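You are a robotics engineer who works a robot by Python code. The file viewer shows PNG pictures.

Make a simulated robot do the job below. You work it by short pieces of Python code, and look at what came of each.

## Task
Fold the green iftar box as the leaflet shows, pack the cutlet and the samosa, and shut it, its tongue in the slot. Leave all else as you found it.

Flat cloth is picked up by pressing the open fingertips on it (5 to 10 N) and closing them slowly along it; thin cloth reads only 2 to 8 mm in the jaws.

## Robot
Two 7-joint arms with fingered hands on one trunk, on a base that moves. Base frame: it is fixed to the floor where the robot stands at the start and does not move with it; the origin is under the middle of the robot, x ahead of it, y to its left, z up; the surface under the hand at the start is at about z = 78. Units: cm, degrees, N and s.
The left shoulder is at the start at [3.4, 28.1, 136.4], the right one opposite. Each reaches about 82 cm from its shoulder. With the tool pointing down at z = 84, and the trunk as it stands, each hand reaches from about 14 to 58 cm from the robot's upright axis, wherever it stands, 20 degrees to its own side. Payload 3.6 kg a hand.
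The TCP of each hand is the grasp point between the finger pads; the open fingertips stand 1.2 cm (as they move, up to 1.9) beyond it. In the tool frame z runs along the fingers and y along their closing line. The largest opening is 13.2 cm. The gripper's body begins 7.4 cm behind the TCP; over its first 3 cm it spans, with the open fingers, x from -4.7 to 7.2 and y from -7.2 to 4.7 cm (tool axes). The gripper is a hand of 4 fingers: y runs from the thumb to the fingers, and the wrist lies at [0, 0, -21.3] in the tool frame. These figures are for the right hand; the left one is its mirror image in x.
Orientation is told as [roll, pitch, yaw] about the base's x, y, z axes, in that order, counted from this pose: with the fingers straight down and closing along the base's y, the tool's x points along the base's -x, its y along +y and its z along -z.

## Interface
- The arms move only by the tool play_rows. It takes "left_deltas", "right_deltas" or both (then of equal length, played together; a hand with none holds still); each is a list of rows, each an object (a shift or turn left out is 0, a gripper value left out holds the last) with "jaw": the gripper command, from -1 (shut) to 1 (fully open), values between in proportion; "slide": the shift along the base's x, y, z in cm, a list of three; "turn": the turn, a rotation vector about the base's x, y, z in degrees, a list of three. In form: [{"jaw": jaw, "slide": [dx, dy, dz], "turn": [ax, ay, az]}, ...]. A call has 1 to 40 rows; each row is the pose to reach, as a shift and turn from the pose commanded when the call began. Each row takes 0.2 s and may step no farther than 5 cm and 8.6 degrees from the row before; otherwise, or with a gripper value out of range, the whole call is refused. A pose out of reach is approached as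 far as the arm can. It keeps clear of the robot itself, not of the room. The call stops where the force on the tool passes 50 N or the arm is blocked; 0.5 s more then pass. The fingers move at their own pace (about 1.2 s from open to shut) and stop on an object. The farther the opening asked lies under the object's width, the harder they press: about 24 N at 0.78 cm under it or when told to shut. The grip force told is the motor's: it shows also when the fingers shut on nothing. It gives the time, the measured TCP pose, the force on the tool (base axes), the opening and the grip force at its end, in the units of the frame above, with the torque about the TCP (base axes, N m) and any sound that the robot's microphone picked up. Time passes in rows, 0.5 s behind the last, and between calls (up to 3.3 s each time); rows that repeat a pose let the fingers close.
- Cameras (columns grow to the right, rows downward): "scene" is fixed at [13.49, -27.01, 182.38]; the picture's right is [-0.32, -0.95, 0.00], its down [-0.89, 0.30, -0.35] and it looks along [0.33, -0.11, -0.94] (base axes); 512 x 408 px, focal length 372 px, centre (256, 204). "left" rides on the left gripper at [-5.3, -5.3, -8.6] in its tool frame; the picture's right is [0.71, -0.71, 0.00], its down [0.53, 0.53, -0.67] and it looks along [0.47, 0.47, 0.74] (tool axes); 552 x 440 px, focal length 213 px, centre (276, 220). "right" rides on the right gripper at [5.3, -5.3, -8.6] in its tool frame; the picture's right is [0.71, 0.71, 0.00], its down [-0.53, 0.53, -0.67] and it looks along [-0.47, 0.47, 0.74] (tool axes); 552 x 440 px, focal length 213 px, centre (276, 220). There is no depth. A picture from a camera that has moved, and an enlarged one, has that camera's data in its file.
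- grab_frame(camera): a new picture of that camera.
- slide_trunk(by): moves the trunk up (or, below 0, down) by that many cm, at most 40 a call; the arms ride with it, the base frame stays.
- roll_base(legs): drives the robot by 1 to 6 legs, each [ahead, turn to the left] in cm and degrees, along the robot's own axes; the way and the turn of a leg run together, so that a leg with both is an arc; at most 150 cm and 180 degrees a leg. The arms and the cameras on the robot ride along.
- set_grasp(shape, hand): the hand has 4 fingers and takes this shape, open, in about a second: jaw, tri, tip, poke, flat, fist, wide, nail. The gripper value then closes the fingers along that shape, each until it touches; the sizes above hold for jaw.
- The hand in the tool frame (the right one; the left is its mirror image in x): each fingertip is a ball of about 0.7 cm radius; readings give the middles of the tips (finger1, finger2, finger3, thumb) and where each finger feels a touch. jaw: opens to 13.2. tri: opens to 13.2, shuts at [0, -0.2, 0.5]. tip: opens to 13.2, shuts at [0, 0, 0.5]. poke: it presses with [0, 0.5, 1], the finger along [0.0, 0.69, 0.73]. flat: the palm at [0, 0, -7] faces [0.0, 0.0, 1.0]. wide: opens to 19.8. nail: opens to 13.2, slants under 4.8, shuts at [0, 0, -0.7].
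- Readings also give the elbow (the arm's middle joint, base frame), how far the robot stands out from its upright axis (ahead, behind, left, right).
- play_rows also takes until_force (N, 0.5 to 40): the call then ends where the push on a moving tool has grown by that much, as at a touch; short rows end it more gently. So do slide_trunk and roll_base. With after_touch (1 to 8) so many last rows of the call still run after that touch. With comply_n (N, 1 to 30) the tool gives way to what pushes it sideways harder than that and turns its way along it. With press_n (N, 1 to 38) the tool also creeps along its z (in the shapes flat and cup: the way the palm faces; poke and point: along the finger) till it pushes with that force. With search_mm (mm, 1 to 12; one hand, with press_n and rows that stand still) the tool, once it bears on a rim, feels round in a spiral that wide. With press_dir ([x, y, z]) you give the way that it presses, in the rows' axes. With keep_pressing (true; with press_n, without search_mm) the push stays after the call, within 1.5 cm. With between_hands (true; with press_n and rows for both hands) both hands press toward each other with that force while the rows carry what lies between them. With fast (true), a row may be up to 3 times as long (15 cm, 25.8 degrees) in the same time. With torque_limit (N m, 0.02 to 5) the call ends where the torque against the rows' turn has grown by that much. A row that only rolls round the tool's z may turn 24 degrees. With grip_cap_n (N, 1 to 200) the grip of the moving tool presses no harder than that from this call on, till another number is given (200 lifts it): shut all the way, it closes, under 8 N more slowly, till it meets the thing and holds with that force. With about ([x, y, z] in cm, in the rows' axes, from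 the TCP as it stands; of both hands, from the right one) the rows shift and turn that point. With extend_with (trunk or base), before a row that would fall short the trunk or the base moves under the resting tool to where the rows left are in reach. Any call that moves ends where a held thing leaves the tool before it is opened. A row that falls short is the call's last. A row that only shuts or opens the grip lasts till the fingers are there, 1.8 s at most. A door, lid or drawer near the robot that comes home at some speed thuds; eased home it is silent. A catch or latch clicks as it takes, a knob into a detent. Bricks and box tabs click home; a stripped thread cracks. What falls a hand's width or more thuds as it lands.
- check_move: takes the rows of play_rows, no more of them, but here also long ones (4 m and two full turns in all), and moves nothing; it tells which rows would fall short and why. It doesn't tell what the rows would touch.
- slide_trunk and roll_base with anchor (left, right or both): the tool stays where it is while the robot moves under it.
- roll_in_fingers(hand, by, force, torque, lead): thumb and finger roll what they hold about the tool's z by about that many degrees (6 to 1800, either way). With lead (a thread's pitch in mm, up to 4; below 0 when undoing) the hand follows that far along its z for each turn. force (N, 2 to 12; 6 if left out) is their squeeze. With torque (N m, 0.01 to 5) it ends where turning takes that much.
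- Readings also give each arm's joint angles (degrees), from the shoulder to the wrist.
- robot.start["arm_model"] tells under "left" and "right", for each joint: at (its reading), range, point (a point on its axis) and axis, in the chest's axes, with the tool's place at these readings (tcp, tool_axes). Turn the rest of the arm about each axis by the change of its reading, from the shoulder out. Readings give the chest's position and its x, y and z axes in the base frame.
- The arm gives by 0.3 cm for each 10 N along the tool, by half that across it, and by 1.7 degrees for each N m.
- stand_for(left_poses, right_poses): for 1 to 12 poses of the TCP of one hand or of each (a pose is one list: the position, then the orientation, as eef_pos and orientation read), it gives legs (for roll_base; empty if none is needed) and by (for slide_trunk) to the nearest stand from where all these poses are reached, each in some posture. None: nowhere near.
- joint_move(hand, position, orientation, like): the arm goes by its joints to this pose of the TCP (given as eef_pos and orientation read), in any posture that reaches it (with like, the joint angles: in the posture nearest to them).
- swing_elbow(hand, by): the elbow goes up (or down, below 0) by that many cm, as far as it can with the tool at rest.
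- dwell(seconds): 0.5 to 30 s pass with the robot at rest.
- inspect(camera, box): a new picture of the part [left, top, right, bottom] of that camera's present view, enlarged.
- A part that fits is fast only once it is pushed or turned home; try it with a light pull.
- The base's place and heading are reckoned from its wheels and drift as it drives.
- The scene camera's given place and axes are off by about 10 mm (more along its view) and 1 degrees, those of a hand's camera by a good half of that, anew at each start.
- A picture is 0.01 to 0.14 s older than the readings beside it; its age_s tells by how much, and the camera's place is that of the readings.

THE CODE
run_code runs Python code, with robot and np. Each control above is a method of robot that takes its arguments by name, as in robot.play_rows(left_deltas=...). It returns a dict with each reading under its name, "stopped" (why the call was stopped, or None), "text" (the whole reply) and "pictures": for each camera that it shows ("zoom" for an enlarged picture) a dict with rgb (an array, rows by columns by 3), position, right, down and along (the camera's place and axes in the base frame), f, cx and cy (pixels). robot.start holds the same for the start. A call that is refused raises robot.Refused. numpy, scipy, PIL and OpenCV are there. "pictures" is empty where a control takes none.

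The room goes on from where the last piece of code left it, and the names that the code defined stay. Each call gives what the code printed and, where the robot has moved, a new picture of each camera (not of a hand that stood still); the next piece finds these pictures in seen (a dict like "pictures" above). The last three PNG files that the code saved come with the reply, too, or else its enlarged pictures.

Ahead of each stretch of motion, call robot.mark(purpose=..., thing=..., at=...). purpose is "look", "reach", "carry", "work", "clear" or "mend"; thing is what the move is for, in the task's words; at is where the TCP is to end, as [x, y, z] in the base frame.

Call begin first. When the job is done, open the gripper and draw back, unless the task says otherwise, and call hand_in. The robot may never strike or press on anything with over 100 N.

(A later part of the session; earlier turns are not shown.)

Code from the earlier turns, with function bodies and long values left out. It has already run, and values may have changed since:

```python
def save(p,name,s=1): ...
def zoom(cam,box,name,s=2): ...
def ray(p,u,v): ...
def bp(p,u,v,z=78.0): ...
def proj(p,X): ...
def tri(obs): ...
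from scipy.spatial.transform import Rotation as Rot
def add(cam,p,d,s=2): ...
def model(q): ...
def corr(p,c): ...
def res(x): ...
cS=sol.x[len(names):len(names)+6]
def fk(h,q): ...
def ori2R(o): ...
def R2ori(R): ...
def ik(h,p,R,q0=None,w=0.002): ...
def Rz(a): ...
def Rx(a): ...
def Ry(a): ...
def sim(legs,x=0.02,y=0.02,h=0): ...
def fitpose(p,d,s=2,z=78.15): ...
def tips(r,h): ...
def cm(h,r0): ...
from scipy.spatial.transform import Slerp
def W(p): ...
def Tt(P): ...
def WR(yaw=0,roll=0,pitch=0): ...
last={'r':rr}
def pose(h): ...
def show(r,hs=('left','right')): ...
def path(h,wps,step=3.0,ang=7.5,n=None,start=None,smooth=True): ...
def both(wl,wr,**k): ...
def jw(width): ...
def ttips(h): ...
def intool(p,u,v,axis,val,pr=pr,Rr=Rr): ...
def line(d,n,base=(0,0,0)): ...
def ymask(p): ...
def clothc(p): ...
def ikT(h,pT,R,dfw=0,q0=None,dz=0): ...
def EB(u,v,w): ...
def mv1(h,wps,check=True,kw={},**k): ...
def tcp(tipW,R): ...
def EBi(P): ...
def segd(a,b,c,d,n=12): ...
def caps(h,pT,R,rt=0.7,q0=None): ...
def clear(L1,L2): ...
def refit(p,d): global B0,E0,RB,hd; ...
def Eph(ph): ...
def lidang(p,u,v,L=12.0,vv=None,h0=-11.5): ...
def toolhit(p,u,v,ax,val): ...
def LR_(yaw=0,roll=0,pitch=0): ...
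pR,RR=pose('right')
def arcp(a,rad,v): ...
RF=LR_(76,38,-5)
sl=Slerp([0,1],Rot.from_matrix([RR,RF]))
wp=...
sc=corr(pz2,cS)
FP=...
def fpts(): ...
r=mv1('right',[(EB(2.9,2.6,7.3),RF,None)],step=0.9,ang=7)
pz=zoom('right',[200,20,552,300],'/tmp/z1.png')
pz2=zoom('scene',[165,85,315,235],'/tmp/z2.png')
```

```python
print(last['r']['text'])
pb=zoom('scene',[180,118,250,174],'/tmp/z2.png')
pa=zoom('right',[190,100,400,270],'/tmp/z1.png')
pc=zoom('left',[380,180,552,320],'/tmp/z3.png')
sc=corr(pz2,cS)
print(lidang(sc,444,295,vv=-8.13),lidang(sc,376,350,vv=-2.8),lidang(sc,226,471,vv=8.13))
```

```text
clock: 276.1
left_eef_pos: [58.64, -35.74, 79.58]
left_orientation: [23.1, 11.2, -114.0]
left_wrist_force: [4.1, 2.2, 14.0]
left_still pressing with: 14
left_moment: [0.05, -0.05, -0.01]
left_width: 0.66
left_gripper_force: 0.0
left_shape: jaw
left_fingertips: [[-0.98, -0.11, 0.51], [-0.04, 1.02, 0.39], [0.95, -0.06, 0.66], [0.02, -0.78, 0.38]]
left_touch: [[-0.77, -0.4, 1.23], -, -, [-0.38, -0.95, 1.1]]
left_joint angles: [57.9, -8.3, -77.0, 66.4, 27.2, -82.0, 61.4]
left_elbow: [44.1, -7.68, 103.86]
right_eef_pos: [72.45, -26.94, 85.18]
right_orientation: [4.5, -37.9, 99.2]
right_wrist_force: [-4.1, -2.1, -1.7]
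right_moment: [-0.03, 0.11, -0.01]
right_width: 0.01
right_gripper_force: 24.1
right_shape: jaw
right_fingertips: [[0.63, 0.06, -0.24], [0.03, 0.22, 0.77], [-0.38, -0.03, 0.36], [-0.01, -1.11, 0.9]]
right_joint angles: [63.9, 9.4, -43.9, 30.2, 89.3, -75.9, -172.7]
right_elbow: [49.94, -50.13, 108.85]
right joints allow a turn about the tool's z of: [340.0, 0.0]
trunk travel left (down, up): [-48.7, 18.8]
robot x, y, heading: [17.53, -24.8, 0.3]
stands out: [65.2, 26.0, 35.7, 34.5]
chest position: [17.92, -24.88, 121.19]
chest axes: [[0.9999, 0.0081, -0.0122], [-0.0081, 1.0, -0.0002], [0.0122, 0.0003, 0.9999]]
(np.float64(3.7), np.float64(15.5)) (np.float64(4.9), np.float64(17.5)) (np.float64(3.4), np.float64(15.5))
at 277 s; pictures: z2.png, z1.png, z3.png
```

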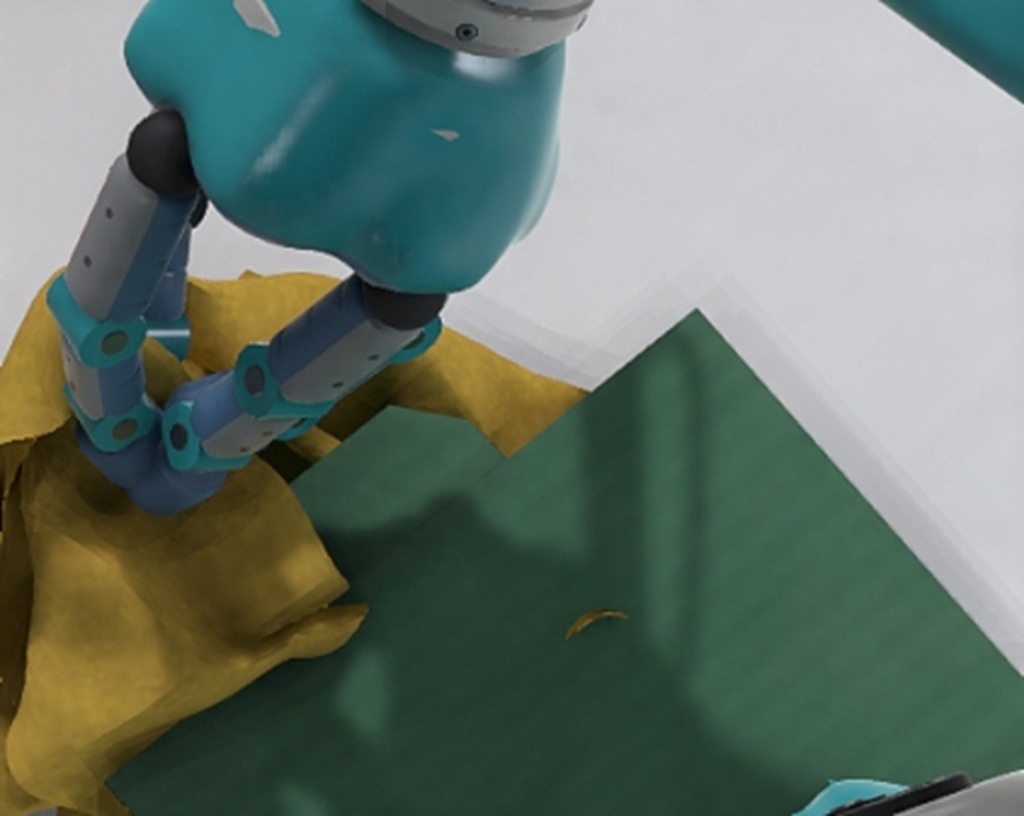

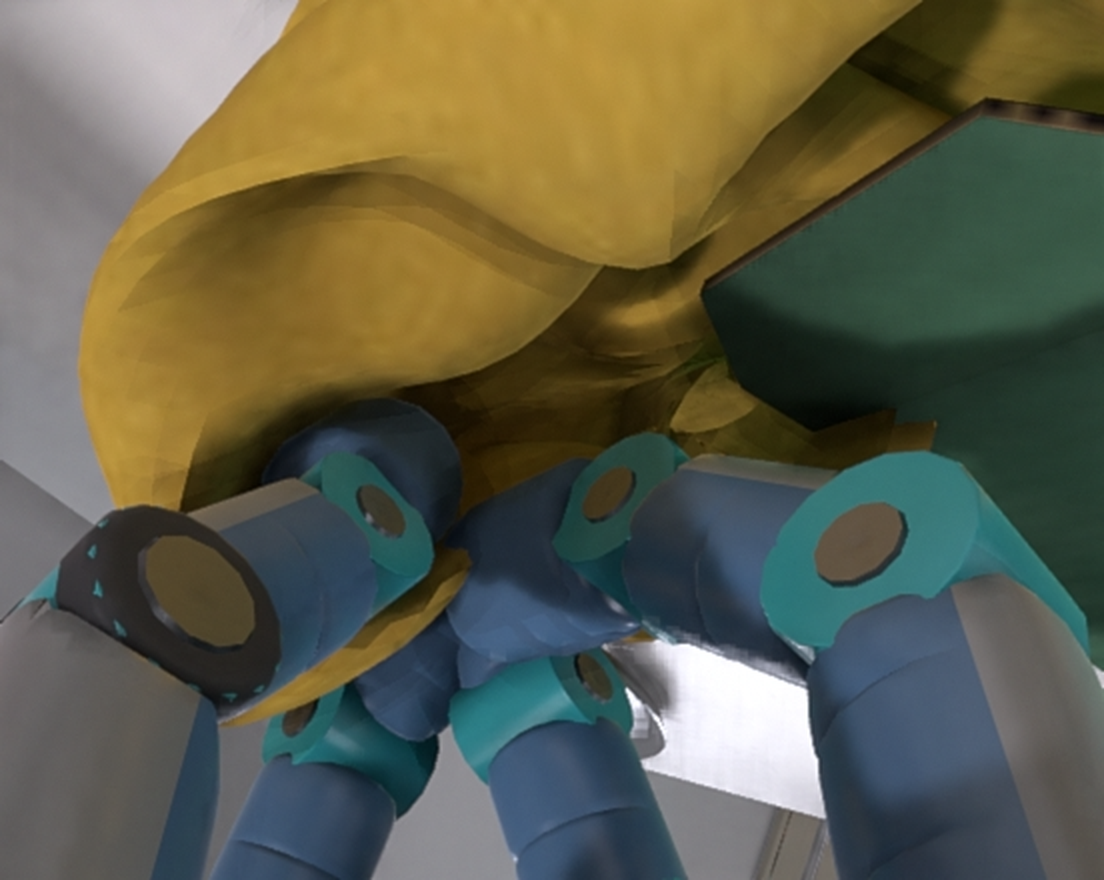

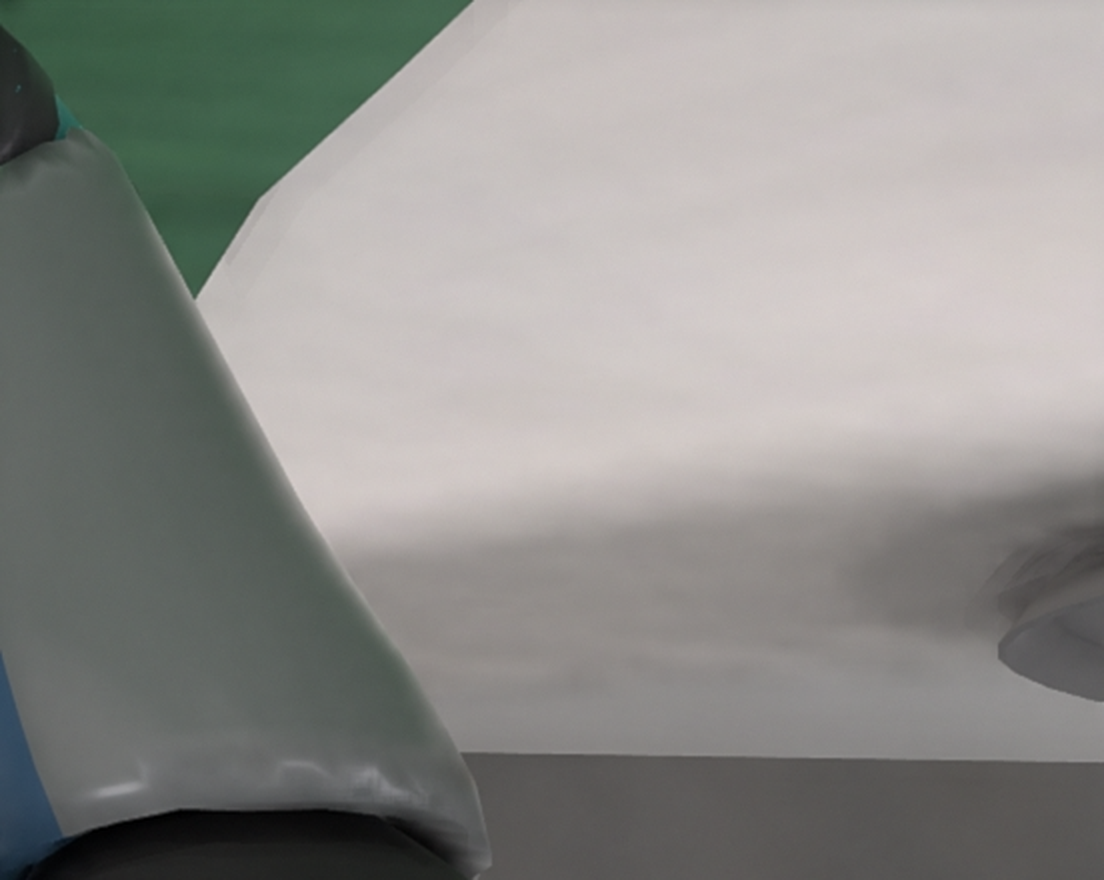

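```python
Rrel=LR_(40,14,-8)
robot.mark(purpose='mend',thing='let go of the yellow cloth',at=[float(x) for x in EB(1.5,5.3,6.3)])
pR,RR=pose('right'); sl=Slerp([0,1],Rot.from_matrix([RR,Rrel]))
wp=[(EB(1.6,4.0,7.0),sl(0.5).as_matrix(),None),(EB(1.2,5.5,6.4),Rrel,None)]
rows=path('right',wp,step=1.5,ang=7.5)
rows+=[dict(rows[-1],jaw=float(jw(5))) for _ in range(3)]
print(robot.check_move(right_deltas=rows)['text'].split('\n')[0])
r=robot.play_rows(right_deltas=rows); show(r)
RP=LR_(15,12,-10)
if not r['stopped']:
    robot.mark(purpose='mend',thing='tongue of the box',at=[float(x) for x in EB(2.5,-5.5,8.5)])
    r=mv1('right',[(EB(1.5,3.5,10),Rrel,None),(EB(2.5,-5,9),RP,None)],step=3)
pz=zoom('right',[120,0,450,265],'/tmp/z1.png')
pz2=zoom('scene',[165,85,315,235],'/tmp/z2.png')
```

```text
every row is in reach
t 280.2 stopped: None
  left T [23.03 -3.5   1.59] ori [23.1, 11.2, -114.0] F [ 2.1   2.42 13.4 ] w 0.59 g 0.1 q [ 58.  -8. -77.  66.  27. -82.  61.]
  right T [32.71  9.39  6.44] ori [5.6, -15.1, 64.8] F [1.07 0.81 1.3 ] w 5.1 g 0.0 q [  63.   13.  -58.   57.   68.  -73. -106.]
  > left_mean force: [2.66, 1.22, 13.92]
  > left_touch: [[-0.82, -0.42, 1.18], -, -, [-0.39, -0.9, 1.21]]
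  > right_mean force: [0.48, 1.04, 0.43]
  > right joints allow a turn about the tool's z of: [270.0, -60.0]
t 281.7 stopped: None
  right T [39.36  1.16  9.17] ori [9.1, -12.5, 39.9] F [-0.07  0.39 -0.2 ] w 5.09 g 0.2 q [ 63.  21. -52.  56.  69. -77. -92.]
  > left_touch: [[-0.8, -0.42, 1.12], -, -, [-0.46, -0.92, 1.18]]
  > right joints allow a turn about the tool's z of: [290.0, -80.0]
at 282 s; pictures: scene, right, z1.png, z2.png
```

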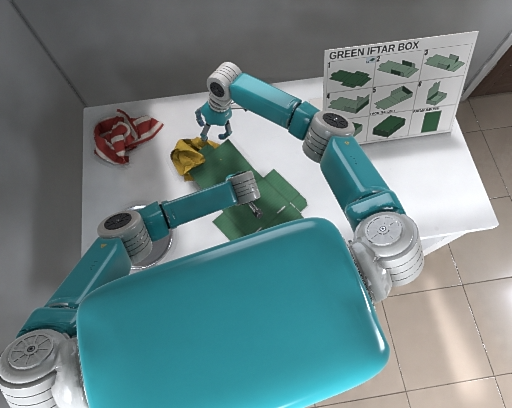

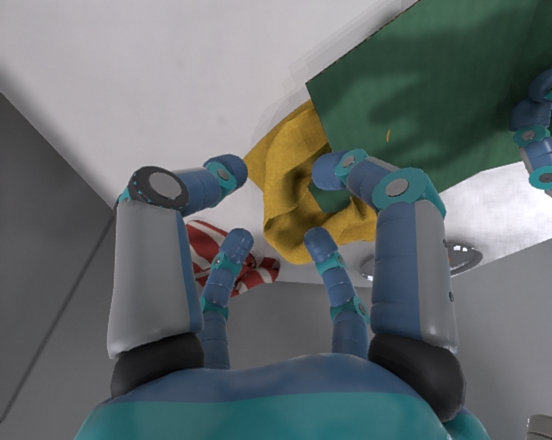

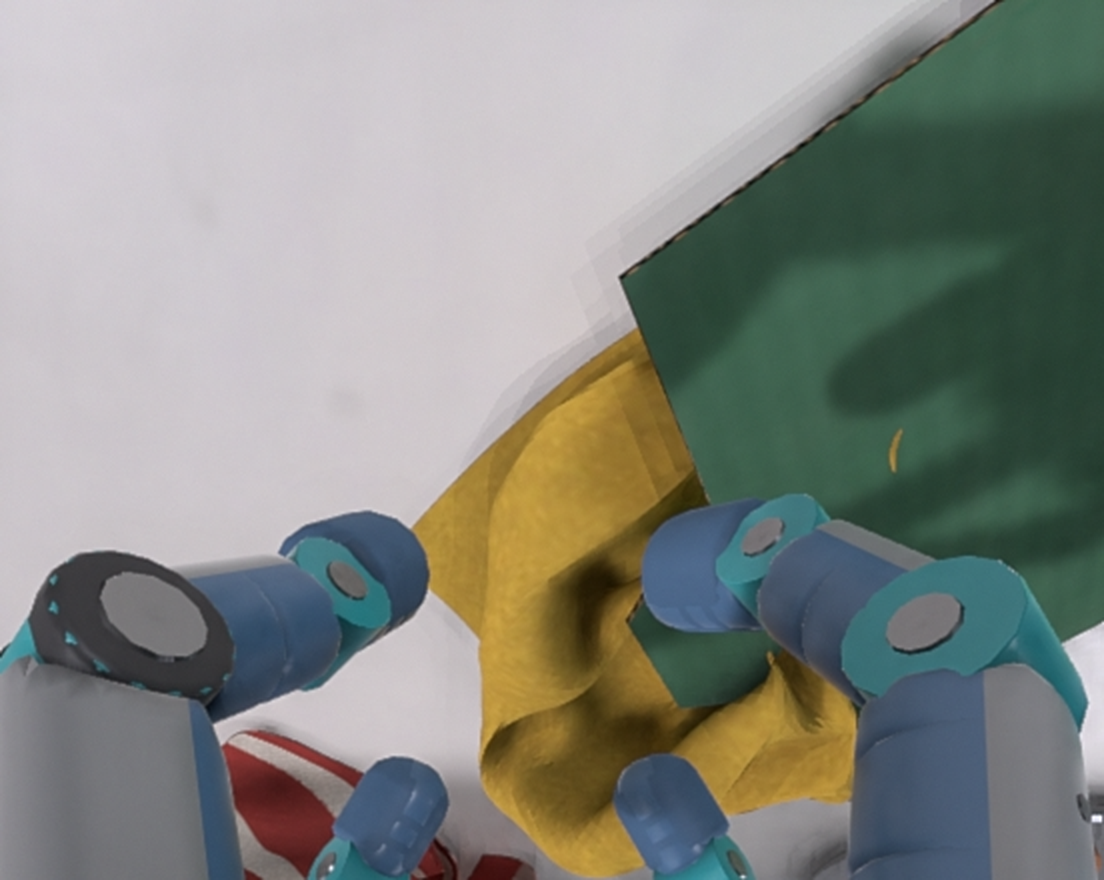

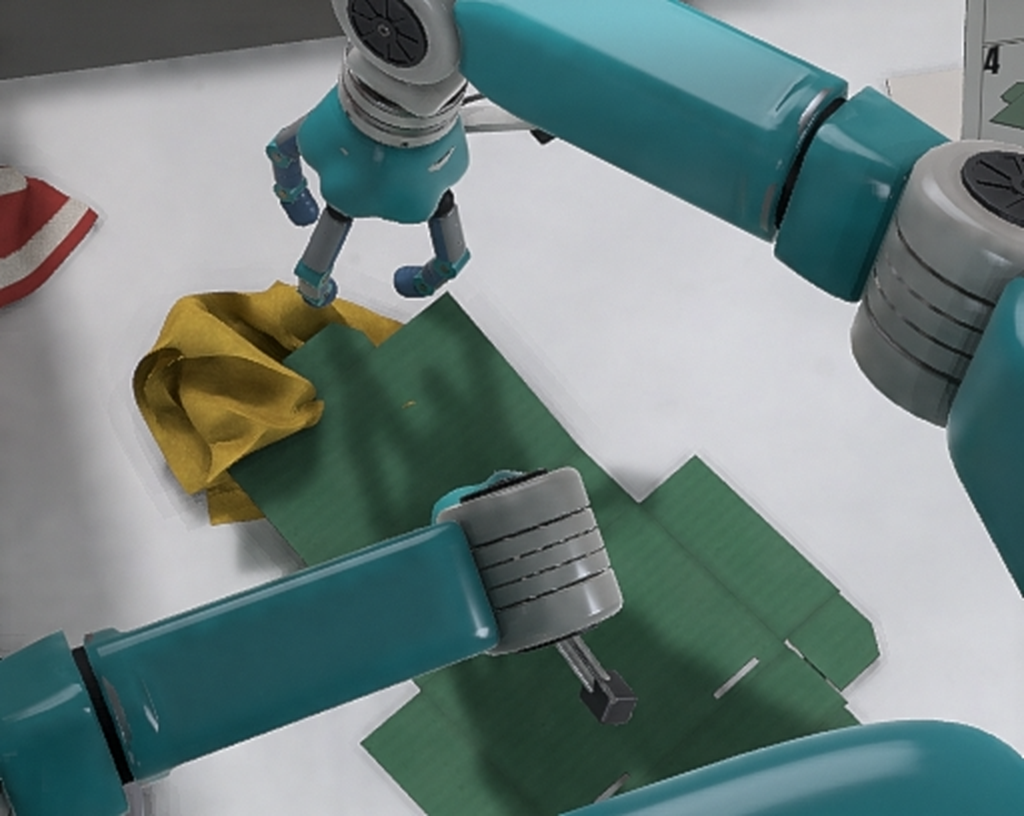

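```python
sc=corr(pz2,cS)
print(lidang(sc,448,292,vv=-8.13),lidang(sc,376,348,vv=-2.8),lidang(pz,620,277,vv=-8.13))
for n,a,b_ in (('tipR',(627,621),(331,323)),('tipL',(680,708),(282,364)),('corner',(620,277),(448,292))):
    P=tri([(pz,a[0]/2,a[1]/2),(sc,b_[0]/2,b_[1]/2)]); print(n,EBi(P[0]),P[1])
pL,RLc=pose('left')
th=tips(last['r'],'left')[3]; print('thumb',EBi(th))
RL2=LR_(-135,-4,-26)
sl=Slerp([0,1],Rot.from_matrix([RLc,RL2]))
rows=[]
N=7
for i in range(1,N+1):
    f=i/N; Ri=sl(f).as_matrix(); w_=0.6+7.4*f; P=th-Ri@np.array([0,-(w_/2+0.65),0.45])
    rows.append({'slide':[float(x) for x in P-pL],'turn':[float(x) for x in Rot.from_matrix(Ri@RLc.T).as_rotvec(degrees=True)],'jaw':float(jw(w_))})
rows+=[dict(rows[-1])]*2
print(EBi(P),[EBi(P+RL2@np.array(x)).round(1) for x in ((-4.7,0,.5),(0,4.7,.5),(4.7,0,.5),(0,-4.7,.5))])
print(robot.check_move(left_deltas=rows)['text'].split('\n')[0])
```

```text
(np.float64(6.1), np.float64(20.5)) (np.float64(4.1), np.float64(19.5)) (np.float64(49.2), np.float64(18.0))
tipR [ 1.93 -1.94  4.78] [np.float64(0.2669849534125968), np.float64(0.2669849534125816)]
tipL [1.91 1.75 4.8 ] [np.float64(0.21116618104749305), np.float64(0.21116618104751572)]
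corner [-0.68 -8.32  4.14] [np.float64(0.15504136861703172), np.float64(0.15504136861704315)]
thumb [-13.92   0.92   0.92]
[-11.26  -2.33   2.97] [array([-14.1,  -5.7,   1.3]), array([-8.2, -5.7,  4.2]), array([-8. ,  1. ,  3.8]), array([-13.9,   1. ,   0.9])]
left hand would fall short: row 1, 2, 3, 4, 5, 6, 7, 8, 9 (row 1: the arm would meet the robot's body; short by 0.6 cm and 1.0 degrees; the last pose is in reach with the trunk moved by -35.0 cm; with extend_with the robot looks for a place from which the rows are in reach)
at 282 s; pictures: scene
```

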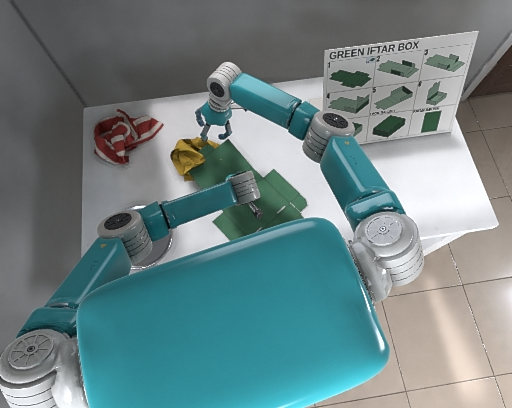

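```python
RL2=LR_(-135,-6,-26)
tg=EB(-11.2,1.2,3.45)
robot.mark(purpose='mend',thing='hold the back wall of the box',at=[float(x) for x in EB(-11.2,1.2,3.1)])
rows=path('left',[(pL+[0,0,1.0],RLc,None),(tg,RL2,None)],n=6)
for i,rw in enumerate(rows):
    if i>=2: rw['jaw']=float(jw(0.6+7.4*(i-1)/4))
rows+=[dict(rows[-1])]
print([EBi(tg+RL2@np.array(x)).round(1) for x in ((-4.7,0,.5),(0,4.7,.5),(4.7,0,.5),(0,-4.7,.5))])
c=robot.check_move(left_deltas=rows)['text'].split('\n')[0]; print(c)
if 'every row' in c:
    r=robot.play_rows(left_deltas=rows); show(r,['left'])
    r=robot.play_rows(left_deltas=[{'slide':[0,0,-0.2*min(i+1,3)]} for i in range(6)],press_n=18,press_dir=[0,0,-1],keep_pressing=True); show(r,['left'])
    print([EBi(p).round(2) for p in tips(last['r'],'left')])
    robot.mark(purpose='mend',thing='tongue of the box',at=[float(x) for x in pose('right')[0]])
    r=robot.set_grasp(shape='poke',hand='right'); show(r)
    pz2=zoom('scene',[165,85,315,235],'/tmp/z2.png')
```

```text
[array([-14.1,  -2.2,   1.9]), array([-8.1, -2.2,  4.8]), array([-7.8,  4.5,  4.1]), array([-13.8,   4.5,   1.2])]
every row is in reach
t 283.5 stopped: None
  left T [24.42 -1.32  3.16] ori [22.0, 14.1, -108.9] F [1.1 0.1 9.5] w 8.33 g 0.1 q [ 62.  -8. -77.  65.  31. -86.  64.]
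  > left_touch: [-, -, -, [-0.45, -5.93, 0.96]]
  > left joints allow a turn about the tool's z of: [110.0, -10.0]
t 285.3 stopped: None
  left T [24.2  -1.47  2.98] ori [21.1, 14.2, -109.2] F [-2.78  0.2  14.1 ] w 7.7 g 0.1 q [ 62.  -8. -77.  64.  32. -86.  64.]
  > left_mean force: [-3.95, 2.61, 15.95]
  > left_touch: [-, -, -, [-0.37, -4.9, 1.28]]
  > right_mean force: [0.1, 0.25, 0.07]
  > left joints allow a turn about the tool's z of: [100.0, 0.0]
[array([-14.42,  -1.93,   1.38]), array([-8.37, -2.06,  4.13]), array([-8.15,  4.49,  3.68]), array([-14.02,   4.38,   1.05])]
t 286.9 stopped: None
  left T [24.25 -1.49  3.03] ori [21.2, 14.3, -109.2] F [-0.95  0.74 17.6 ] w 7.86 g 0.0 q [ 62.  -8. -77.  64.  32. -86.  64.]
  right T [39.32  1.19  9.22] ori [8.9, -12.6, 39.9] F [-0.02  0.1  -1.2 ] w 0.0 g 0.1 q [ 63.  21. -52.  56.  69. -77. -92.]
  > left_touch: [-, -, -, [-0.41, -4.79, 1.22]]
at 287 s; pictures: scene, right, left, z2.png
```

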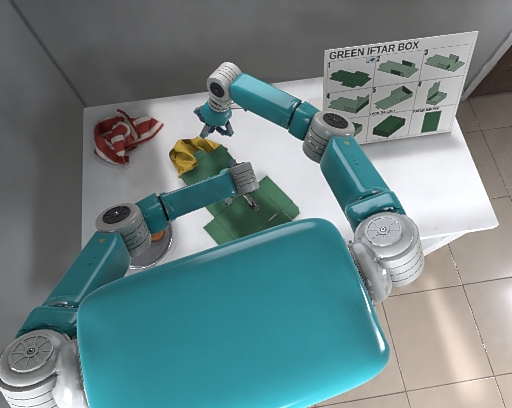

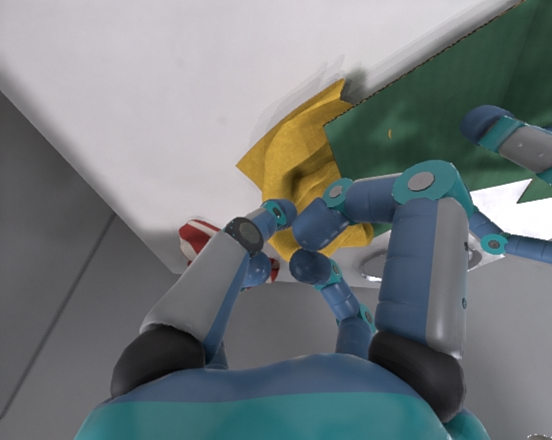

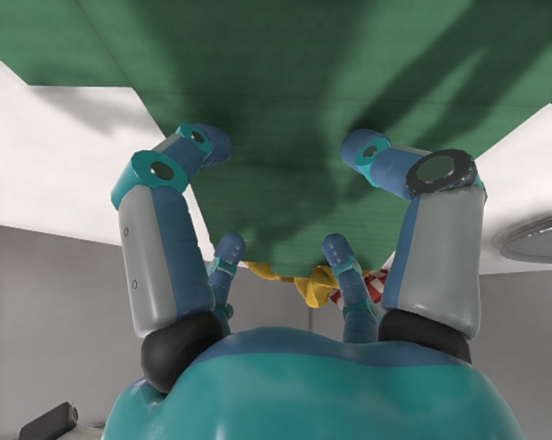

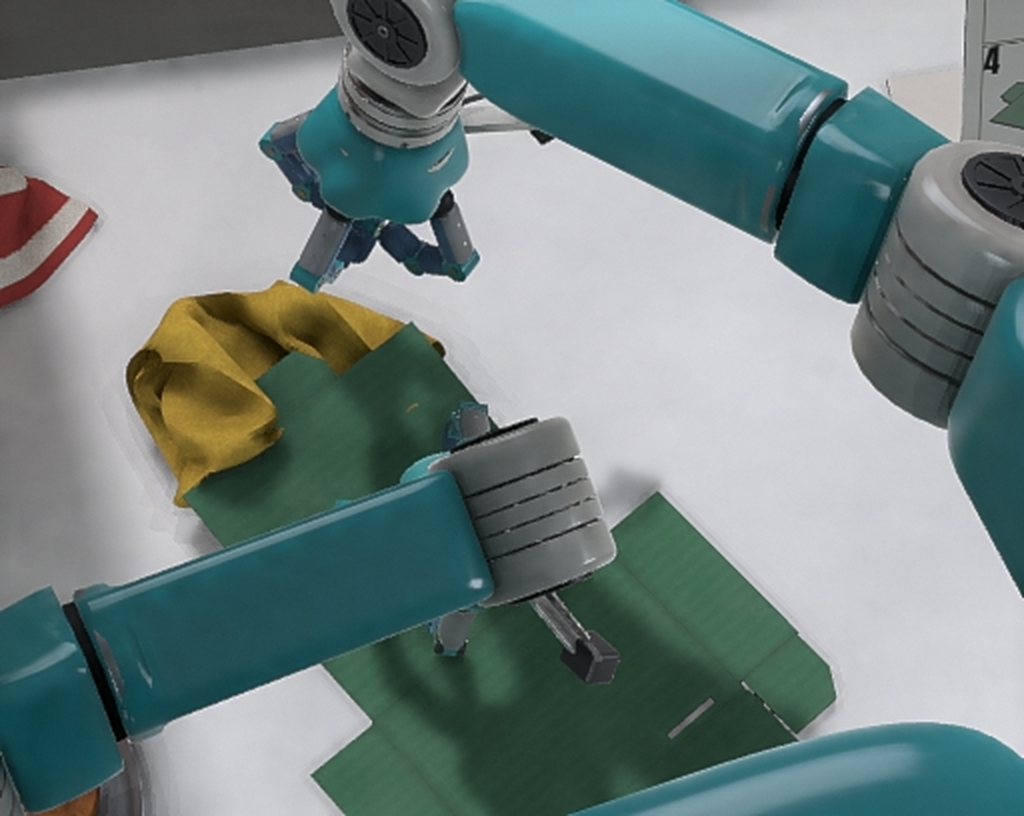

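```python
refit(pz2,dict(notchR=(744,683),slotR_bi=(668,734),slotR_bo=(710,699),sideL_back=(311,776),backL=(372,723),sideR_front=(796,631),sideR_back=(657,492)))
sc=corr(pz2,cS); pz=zoom('right',[200,40,552,290],'/tmp/z1.png')
print(lidang(sc,411,322,vv=-8.13),lidang(sc,336,376,vv=-2.8),lidang(sc,185,497,vv=8.13),lidang(sc,292,351,L=14.6,vv=-1.85),lidang(sc,256,380,L=14.6,vv=1.85))
print([EBi(p).round(2) for p in tips(last['r'],'left')])
print(last['r']['right_fingertips'])
pb=zoom('scene',[180,118,250,174],'/tmp/z2.png')
```

```text
origin [ 9.71 -8.88  0.  ] heading 33.1 scale 1.0 err 0.16 E0 [33.   6.3  0. ]
(np.float64(3.1), np.float64(17.5)) (np.float64(0.6), np.float64(18.5)) (np.float64(4.1), np.float64(13.5)) (np.float64(0.3), np.float64(17.5)) (np.float64(1.4), np.float64(39.5))
[array([-14.39,  -5.1 ,   1.42]), array([-8.35, -5.03,  4.19]), array([-8.34,  1.52,  3.74]), array([-14.22,   1.29,   0.98])]
[[1.84, 0.01, -2.6], [0.0, 1.76, -2.44], [-1.79, -0.08, -2.6], [0.02, 0.39, 0.39]]
at 287 s; pictures: z1.png, z2.png
```

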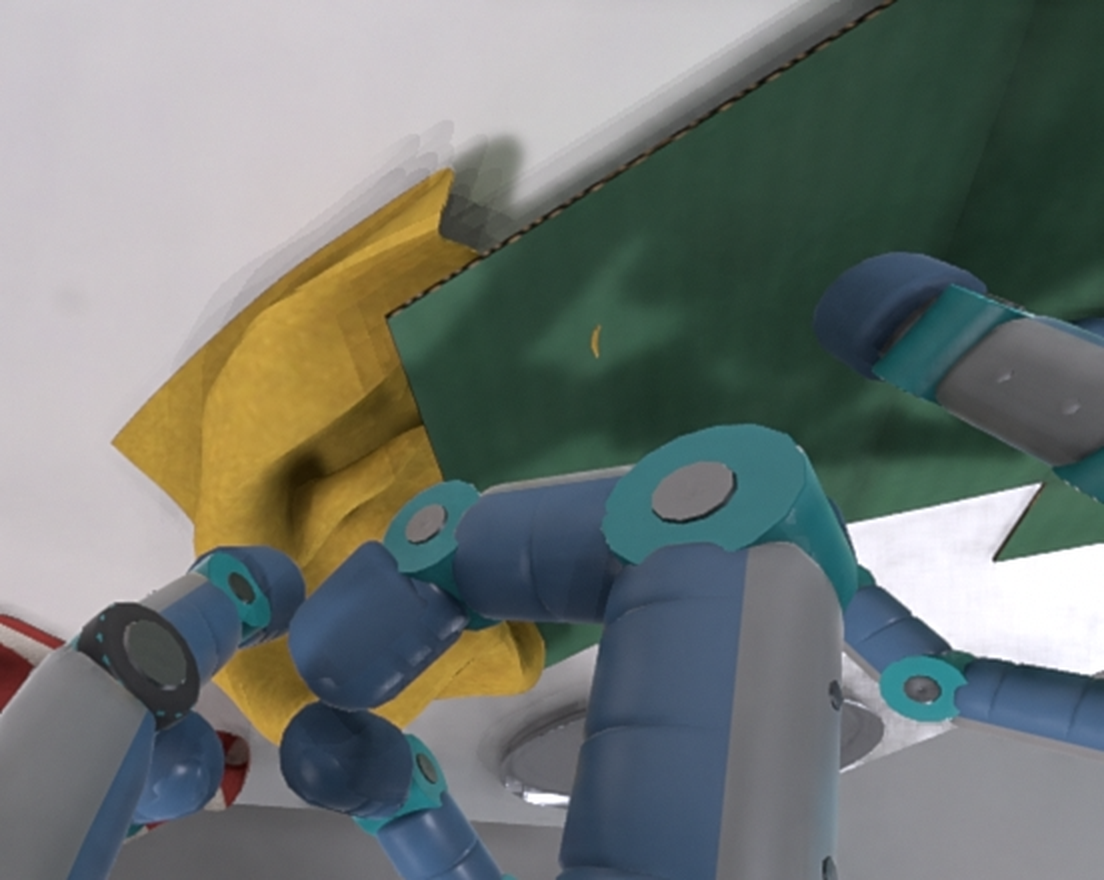

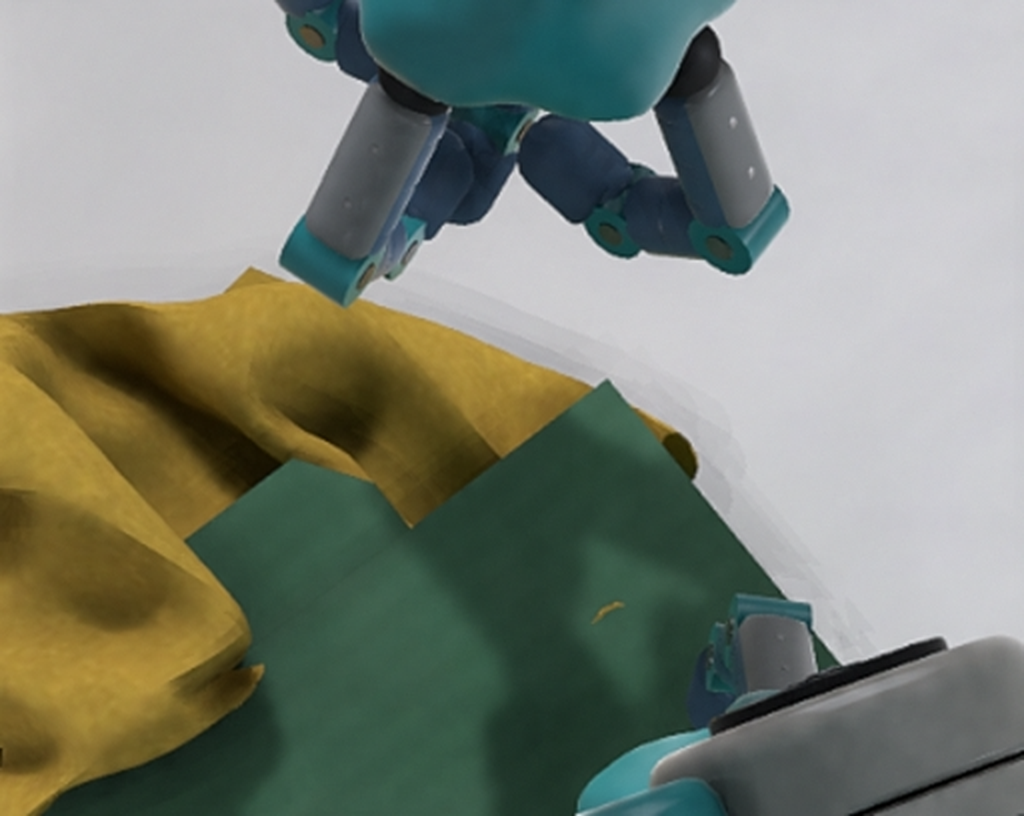

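```python
RP=LR_(15,14,-8)
def Cph(ph): return np.array([-11.5+12*np.cos(np.radians(ph)),0.15+12*np.sin(np.radians(ph))])
def ar(C,a,rad,v): return (C[0]+rad*np.cos(np.radians(a)),v,C[1]+rad*np.sin(np.radians(a)))
C39=Cph(39)
pts=[(2.1,-4.7,6.0),(2.1,-4.4,3.1),(2.0,-2.6,2.8),(1.85,-1.2,3.3),(1.2,-1.0,5.8),ar(C39,11,1.95,-1.0),ar(C39,45,1.95,-1.0)]
wp=[(tcp(EB(*p),RP),RP,None) for p in pts]
robot.mark(purpose='mend',thing='bend the tongue to free the yellow cloth',at=[float(x) for x in wp[-1][0]])
r=mv1('right',wp,step=1.1,kw=dict(until_force=7)); show(r,['left'])
print(EBi(tips(last['r'],'right')[3]))
pz=zoom('right',[150,40,502,290],'/tmp/z1.png')
pz2=zoom('scene',[170,115,270,195],'/tmp/z2.png')
pz3=zoom('left',[180,200,400,350],'/tmp/z3.png')
```

```text
t 294.4 stopped: None
  right T [33.11  4.88  9.3 ] ori [11.5, -11.3, 37.5] F [ 0.02 -0.1  -0.3 ] w 0.0 g 0.0 q [ 60.  21. -54.  70.  67. -79. -77.]
  > left_touch: [-, -, [4.79, 0.48, 1.29], [-0.41, -4.9, 1.23]]
  > right_touch: [-, -, -, [0.47, -0.53, -0.27]]
  > right joints allow a turn about the tool's z of: [270.0, -90.0]
t 294.4 stopped: None
  left T [24.45 -1.67  3.13] ori [21.4, 14.5, -109.3] F [-0.3  -0.05 17.4 ] w 7.95 g 0.1 q [ 62.  -8. -77.  64.  31. -86.  64.]
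  > left_touch: [-, -, [4.79, 0.48, 1.29], [-0.41, -4.9, 1.23]]
  > right_touch: [-, -, -, [0.47, -0.53, -0.27]]
  > right joints allow a turn about the tool's z of: [270.0, -90.0]
[-0.57 -1.14  8.82]
at 295 s; pictures: scene, right, z1.png, z2.png, z3.png
```

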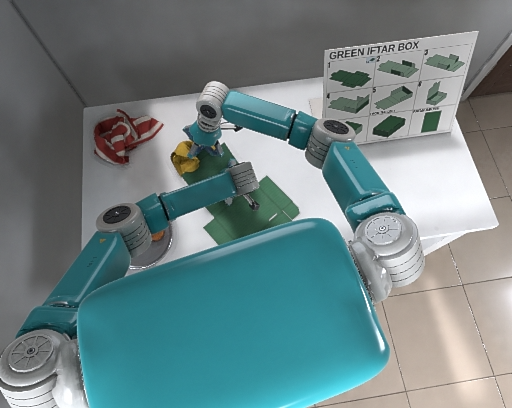

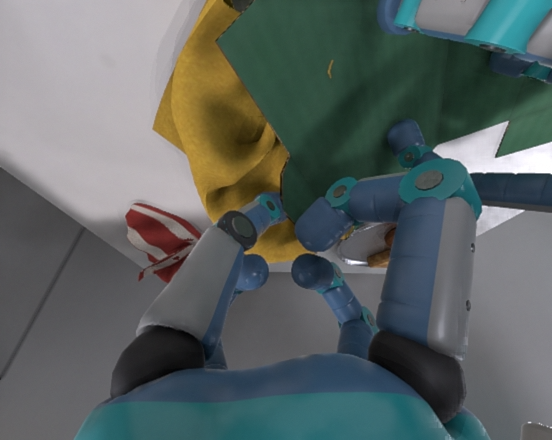

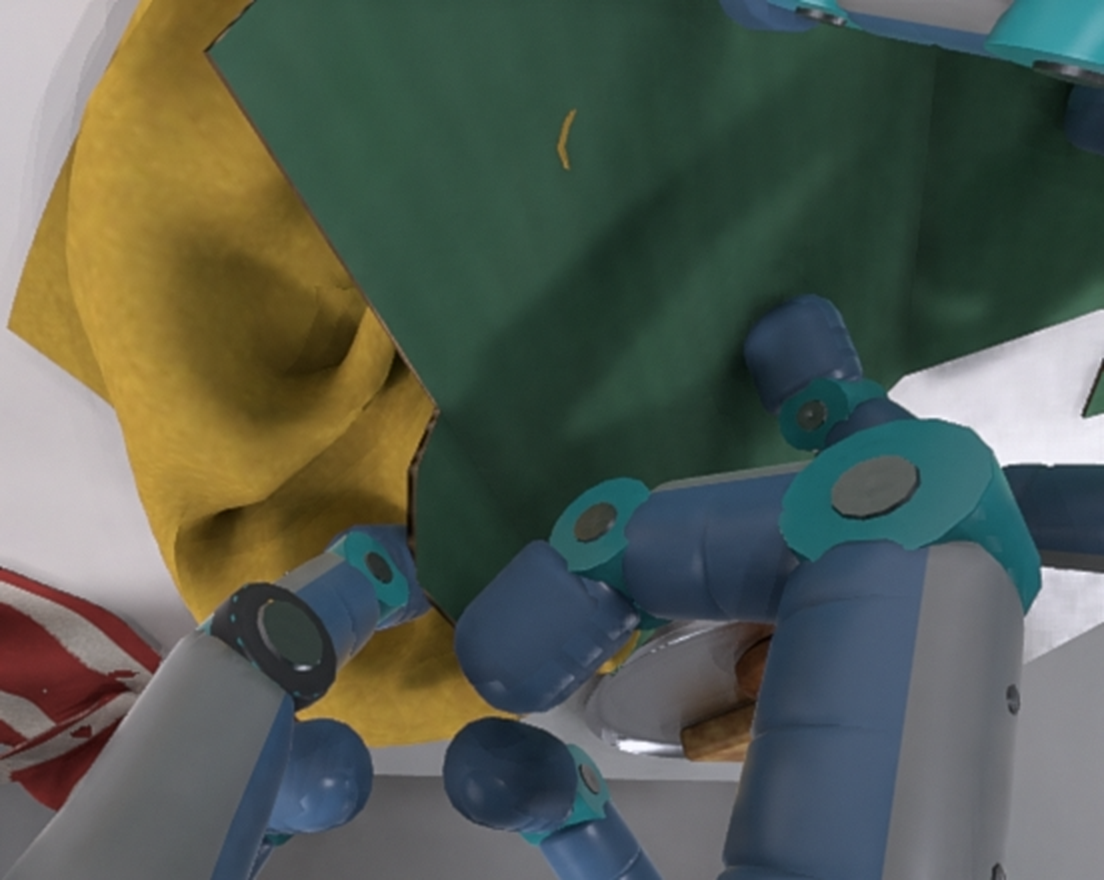

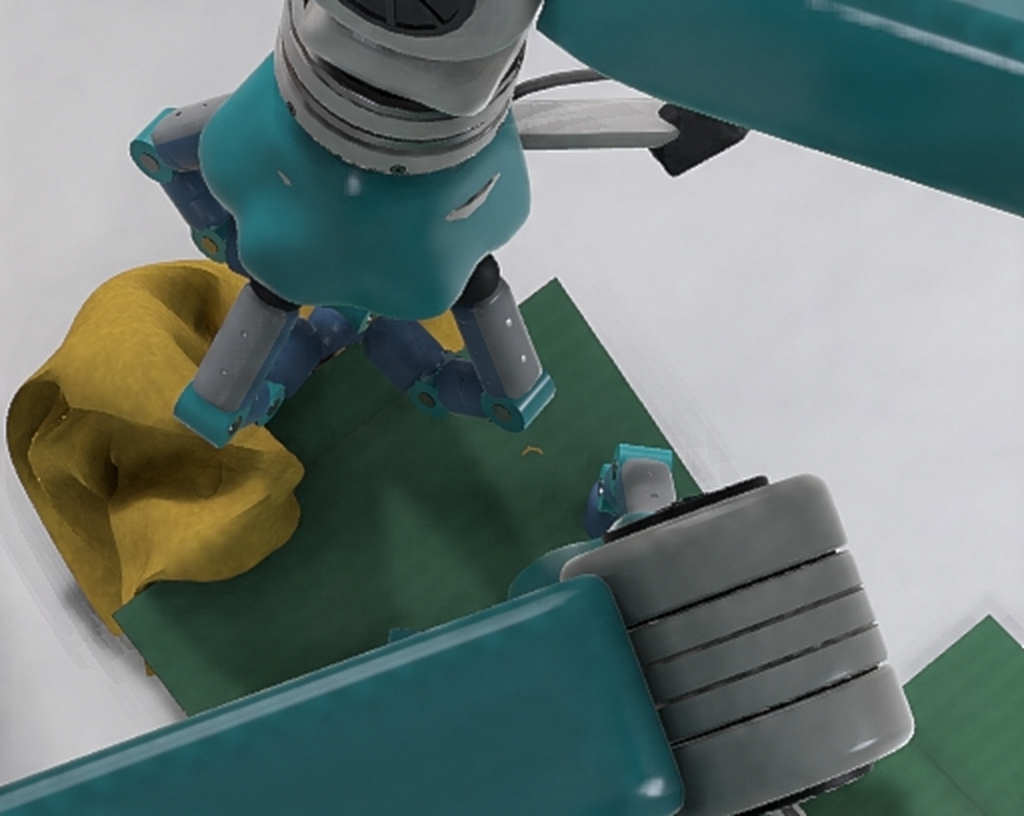

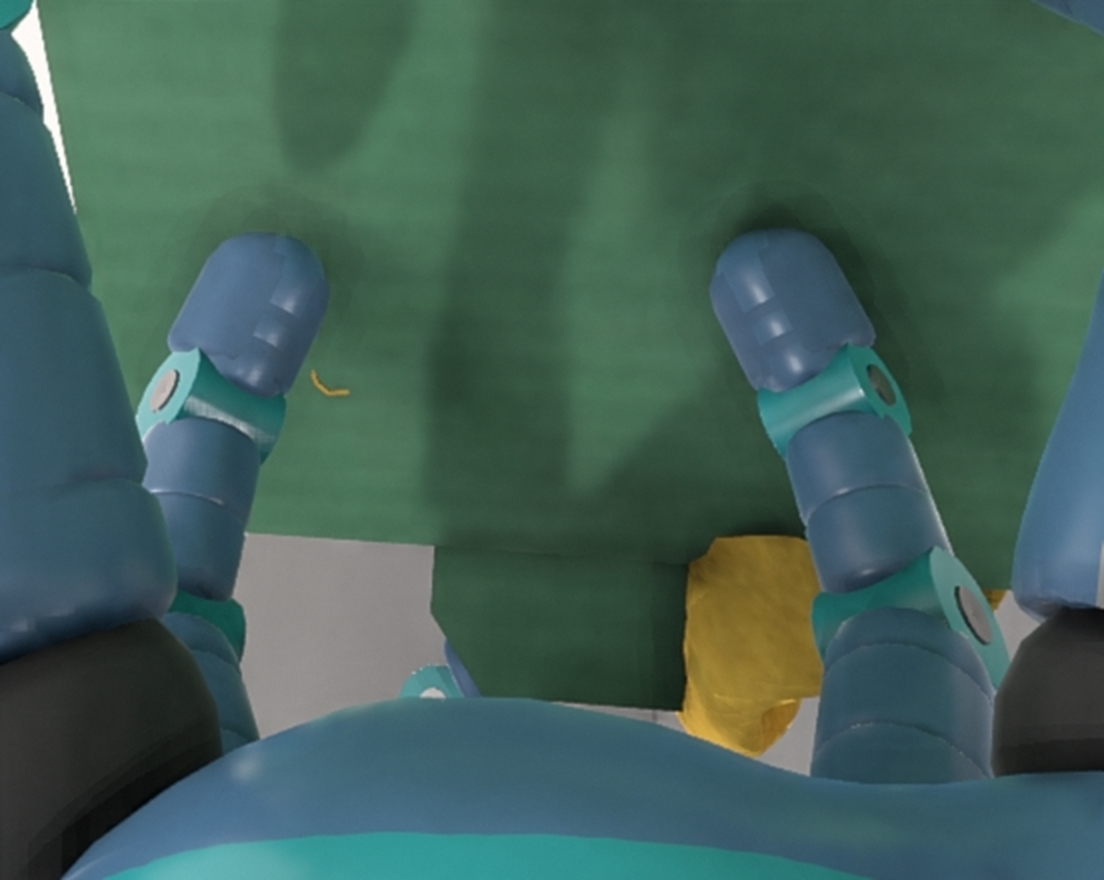

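```python
P=tri([(pz,438/2,410/2),(pz3,433/2,546/2)]); print('root',EBi(P[0]),P[1]); Cm=EBi(P[0])
P=tri([(pz,413/2,472/2),(pz3,432/2,611/2)]); print('cham',EBi(P[0]),P[1])
P=tri([(pz,206/2,50/2),(corr(pz2,cS),556/2,277/2)]); print('corner',EBi(P[0]),P[1])
print(C39, lidang(corr(pz2,cS),556,277,vv=-8.13))
```

```text
root [-2.33 -2.6   6.72] [np.float64(0.03157296303333144), np.float64(0.03157296303331676)]
cham [-1.8  -2.53  7.78] [np.float64(0.0013755430712871232), np.float64(0.001375543071278068)]
corner [-2.34 -8.22  7.4 ] [np.float64(0.21771195975679858), np.float64(0.2177119597567878)]
[-2.17  7.7 ] (np.float64(2.8), np.float64(39.5))
at 295 s; pictures: none, as the robot has not moved
```

```python
Cc=np.array([-2.3,7.25])
pts=[ar(Cc,60,2.0,-0.8),ar(Cc,85,1.9,-0.6),ar(Cc,105,1.9,-0.5),ar(Cc,124,1.9,-0.5)]
wp=[(tcp(EB(*p),RP),RP,None) for p in pts]
LL,_,_=caps('left',Tt(pose('left')[0]),pose('left')[1],rt=4.7)
print(min(np.linalg.norm(wp[-1][0]+RP@np.array(x)-(a[1]+(a[2]-a[1])*s))-a[3]-1.1 for x in ((5.9,0,-4.1),(3.9,0,-2.4)) for a in LL for s in np.linspace(0,1,8)))
r=mv1('right',wp,step=0.5,kw=dict(until_force=7)); show(r,['left'])
print(EBi(tips(last['r'],'right')[3]))
pz=zoom('right',[150,40,502,290],'/tmp/z1.png')
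pz2=zoom('scene',[170,115,270,195],'/tmp/z2.png')
pz3=zoom('left',[180,200,400,350],'/tmp/z3.png')
```

```text
0.6707292022858697
t 296.2 stopped: None
  right T [30.68  3.73  9.26] ori [11.5, -11.4, 37.5] F [ 0.15  0.84 -0.1 ] w 0.0 g 0.1 q [ 57.  24. -54.  79.  66. -80. -72.]
  > left_touch: [-, -, -, [-0.44, -4.91, 1.22]]
  > right_touch: [-, -, -, [0.43, 0.06, 1.28]]
  > right joints allow a turn about the tool's z of: [260.0, -100.0]
t 296.2 stopped: None
  left T [24.45 -1.67  3.11] ori [21.4, 14.4, -109.3] F [-0.55  1.32 19.4 ] w 7.97 g 0.1 q [ 62.  -8. -77.  64.  31. -86.  64.]
  > left_touch: [-, -, -, [-0.44, -4.91, 1.22]]
  > right_touch: [-, -, -, [0.43, 0.06, 1.28]]
  > right joints allow a turn about the tool's z of: [260.0, -100.0]
[-3.34 -0.68  8.76]
at 296 s; pictures: scene, right, z1.png, z2.png, z3.png
```

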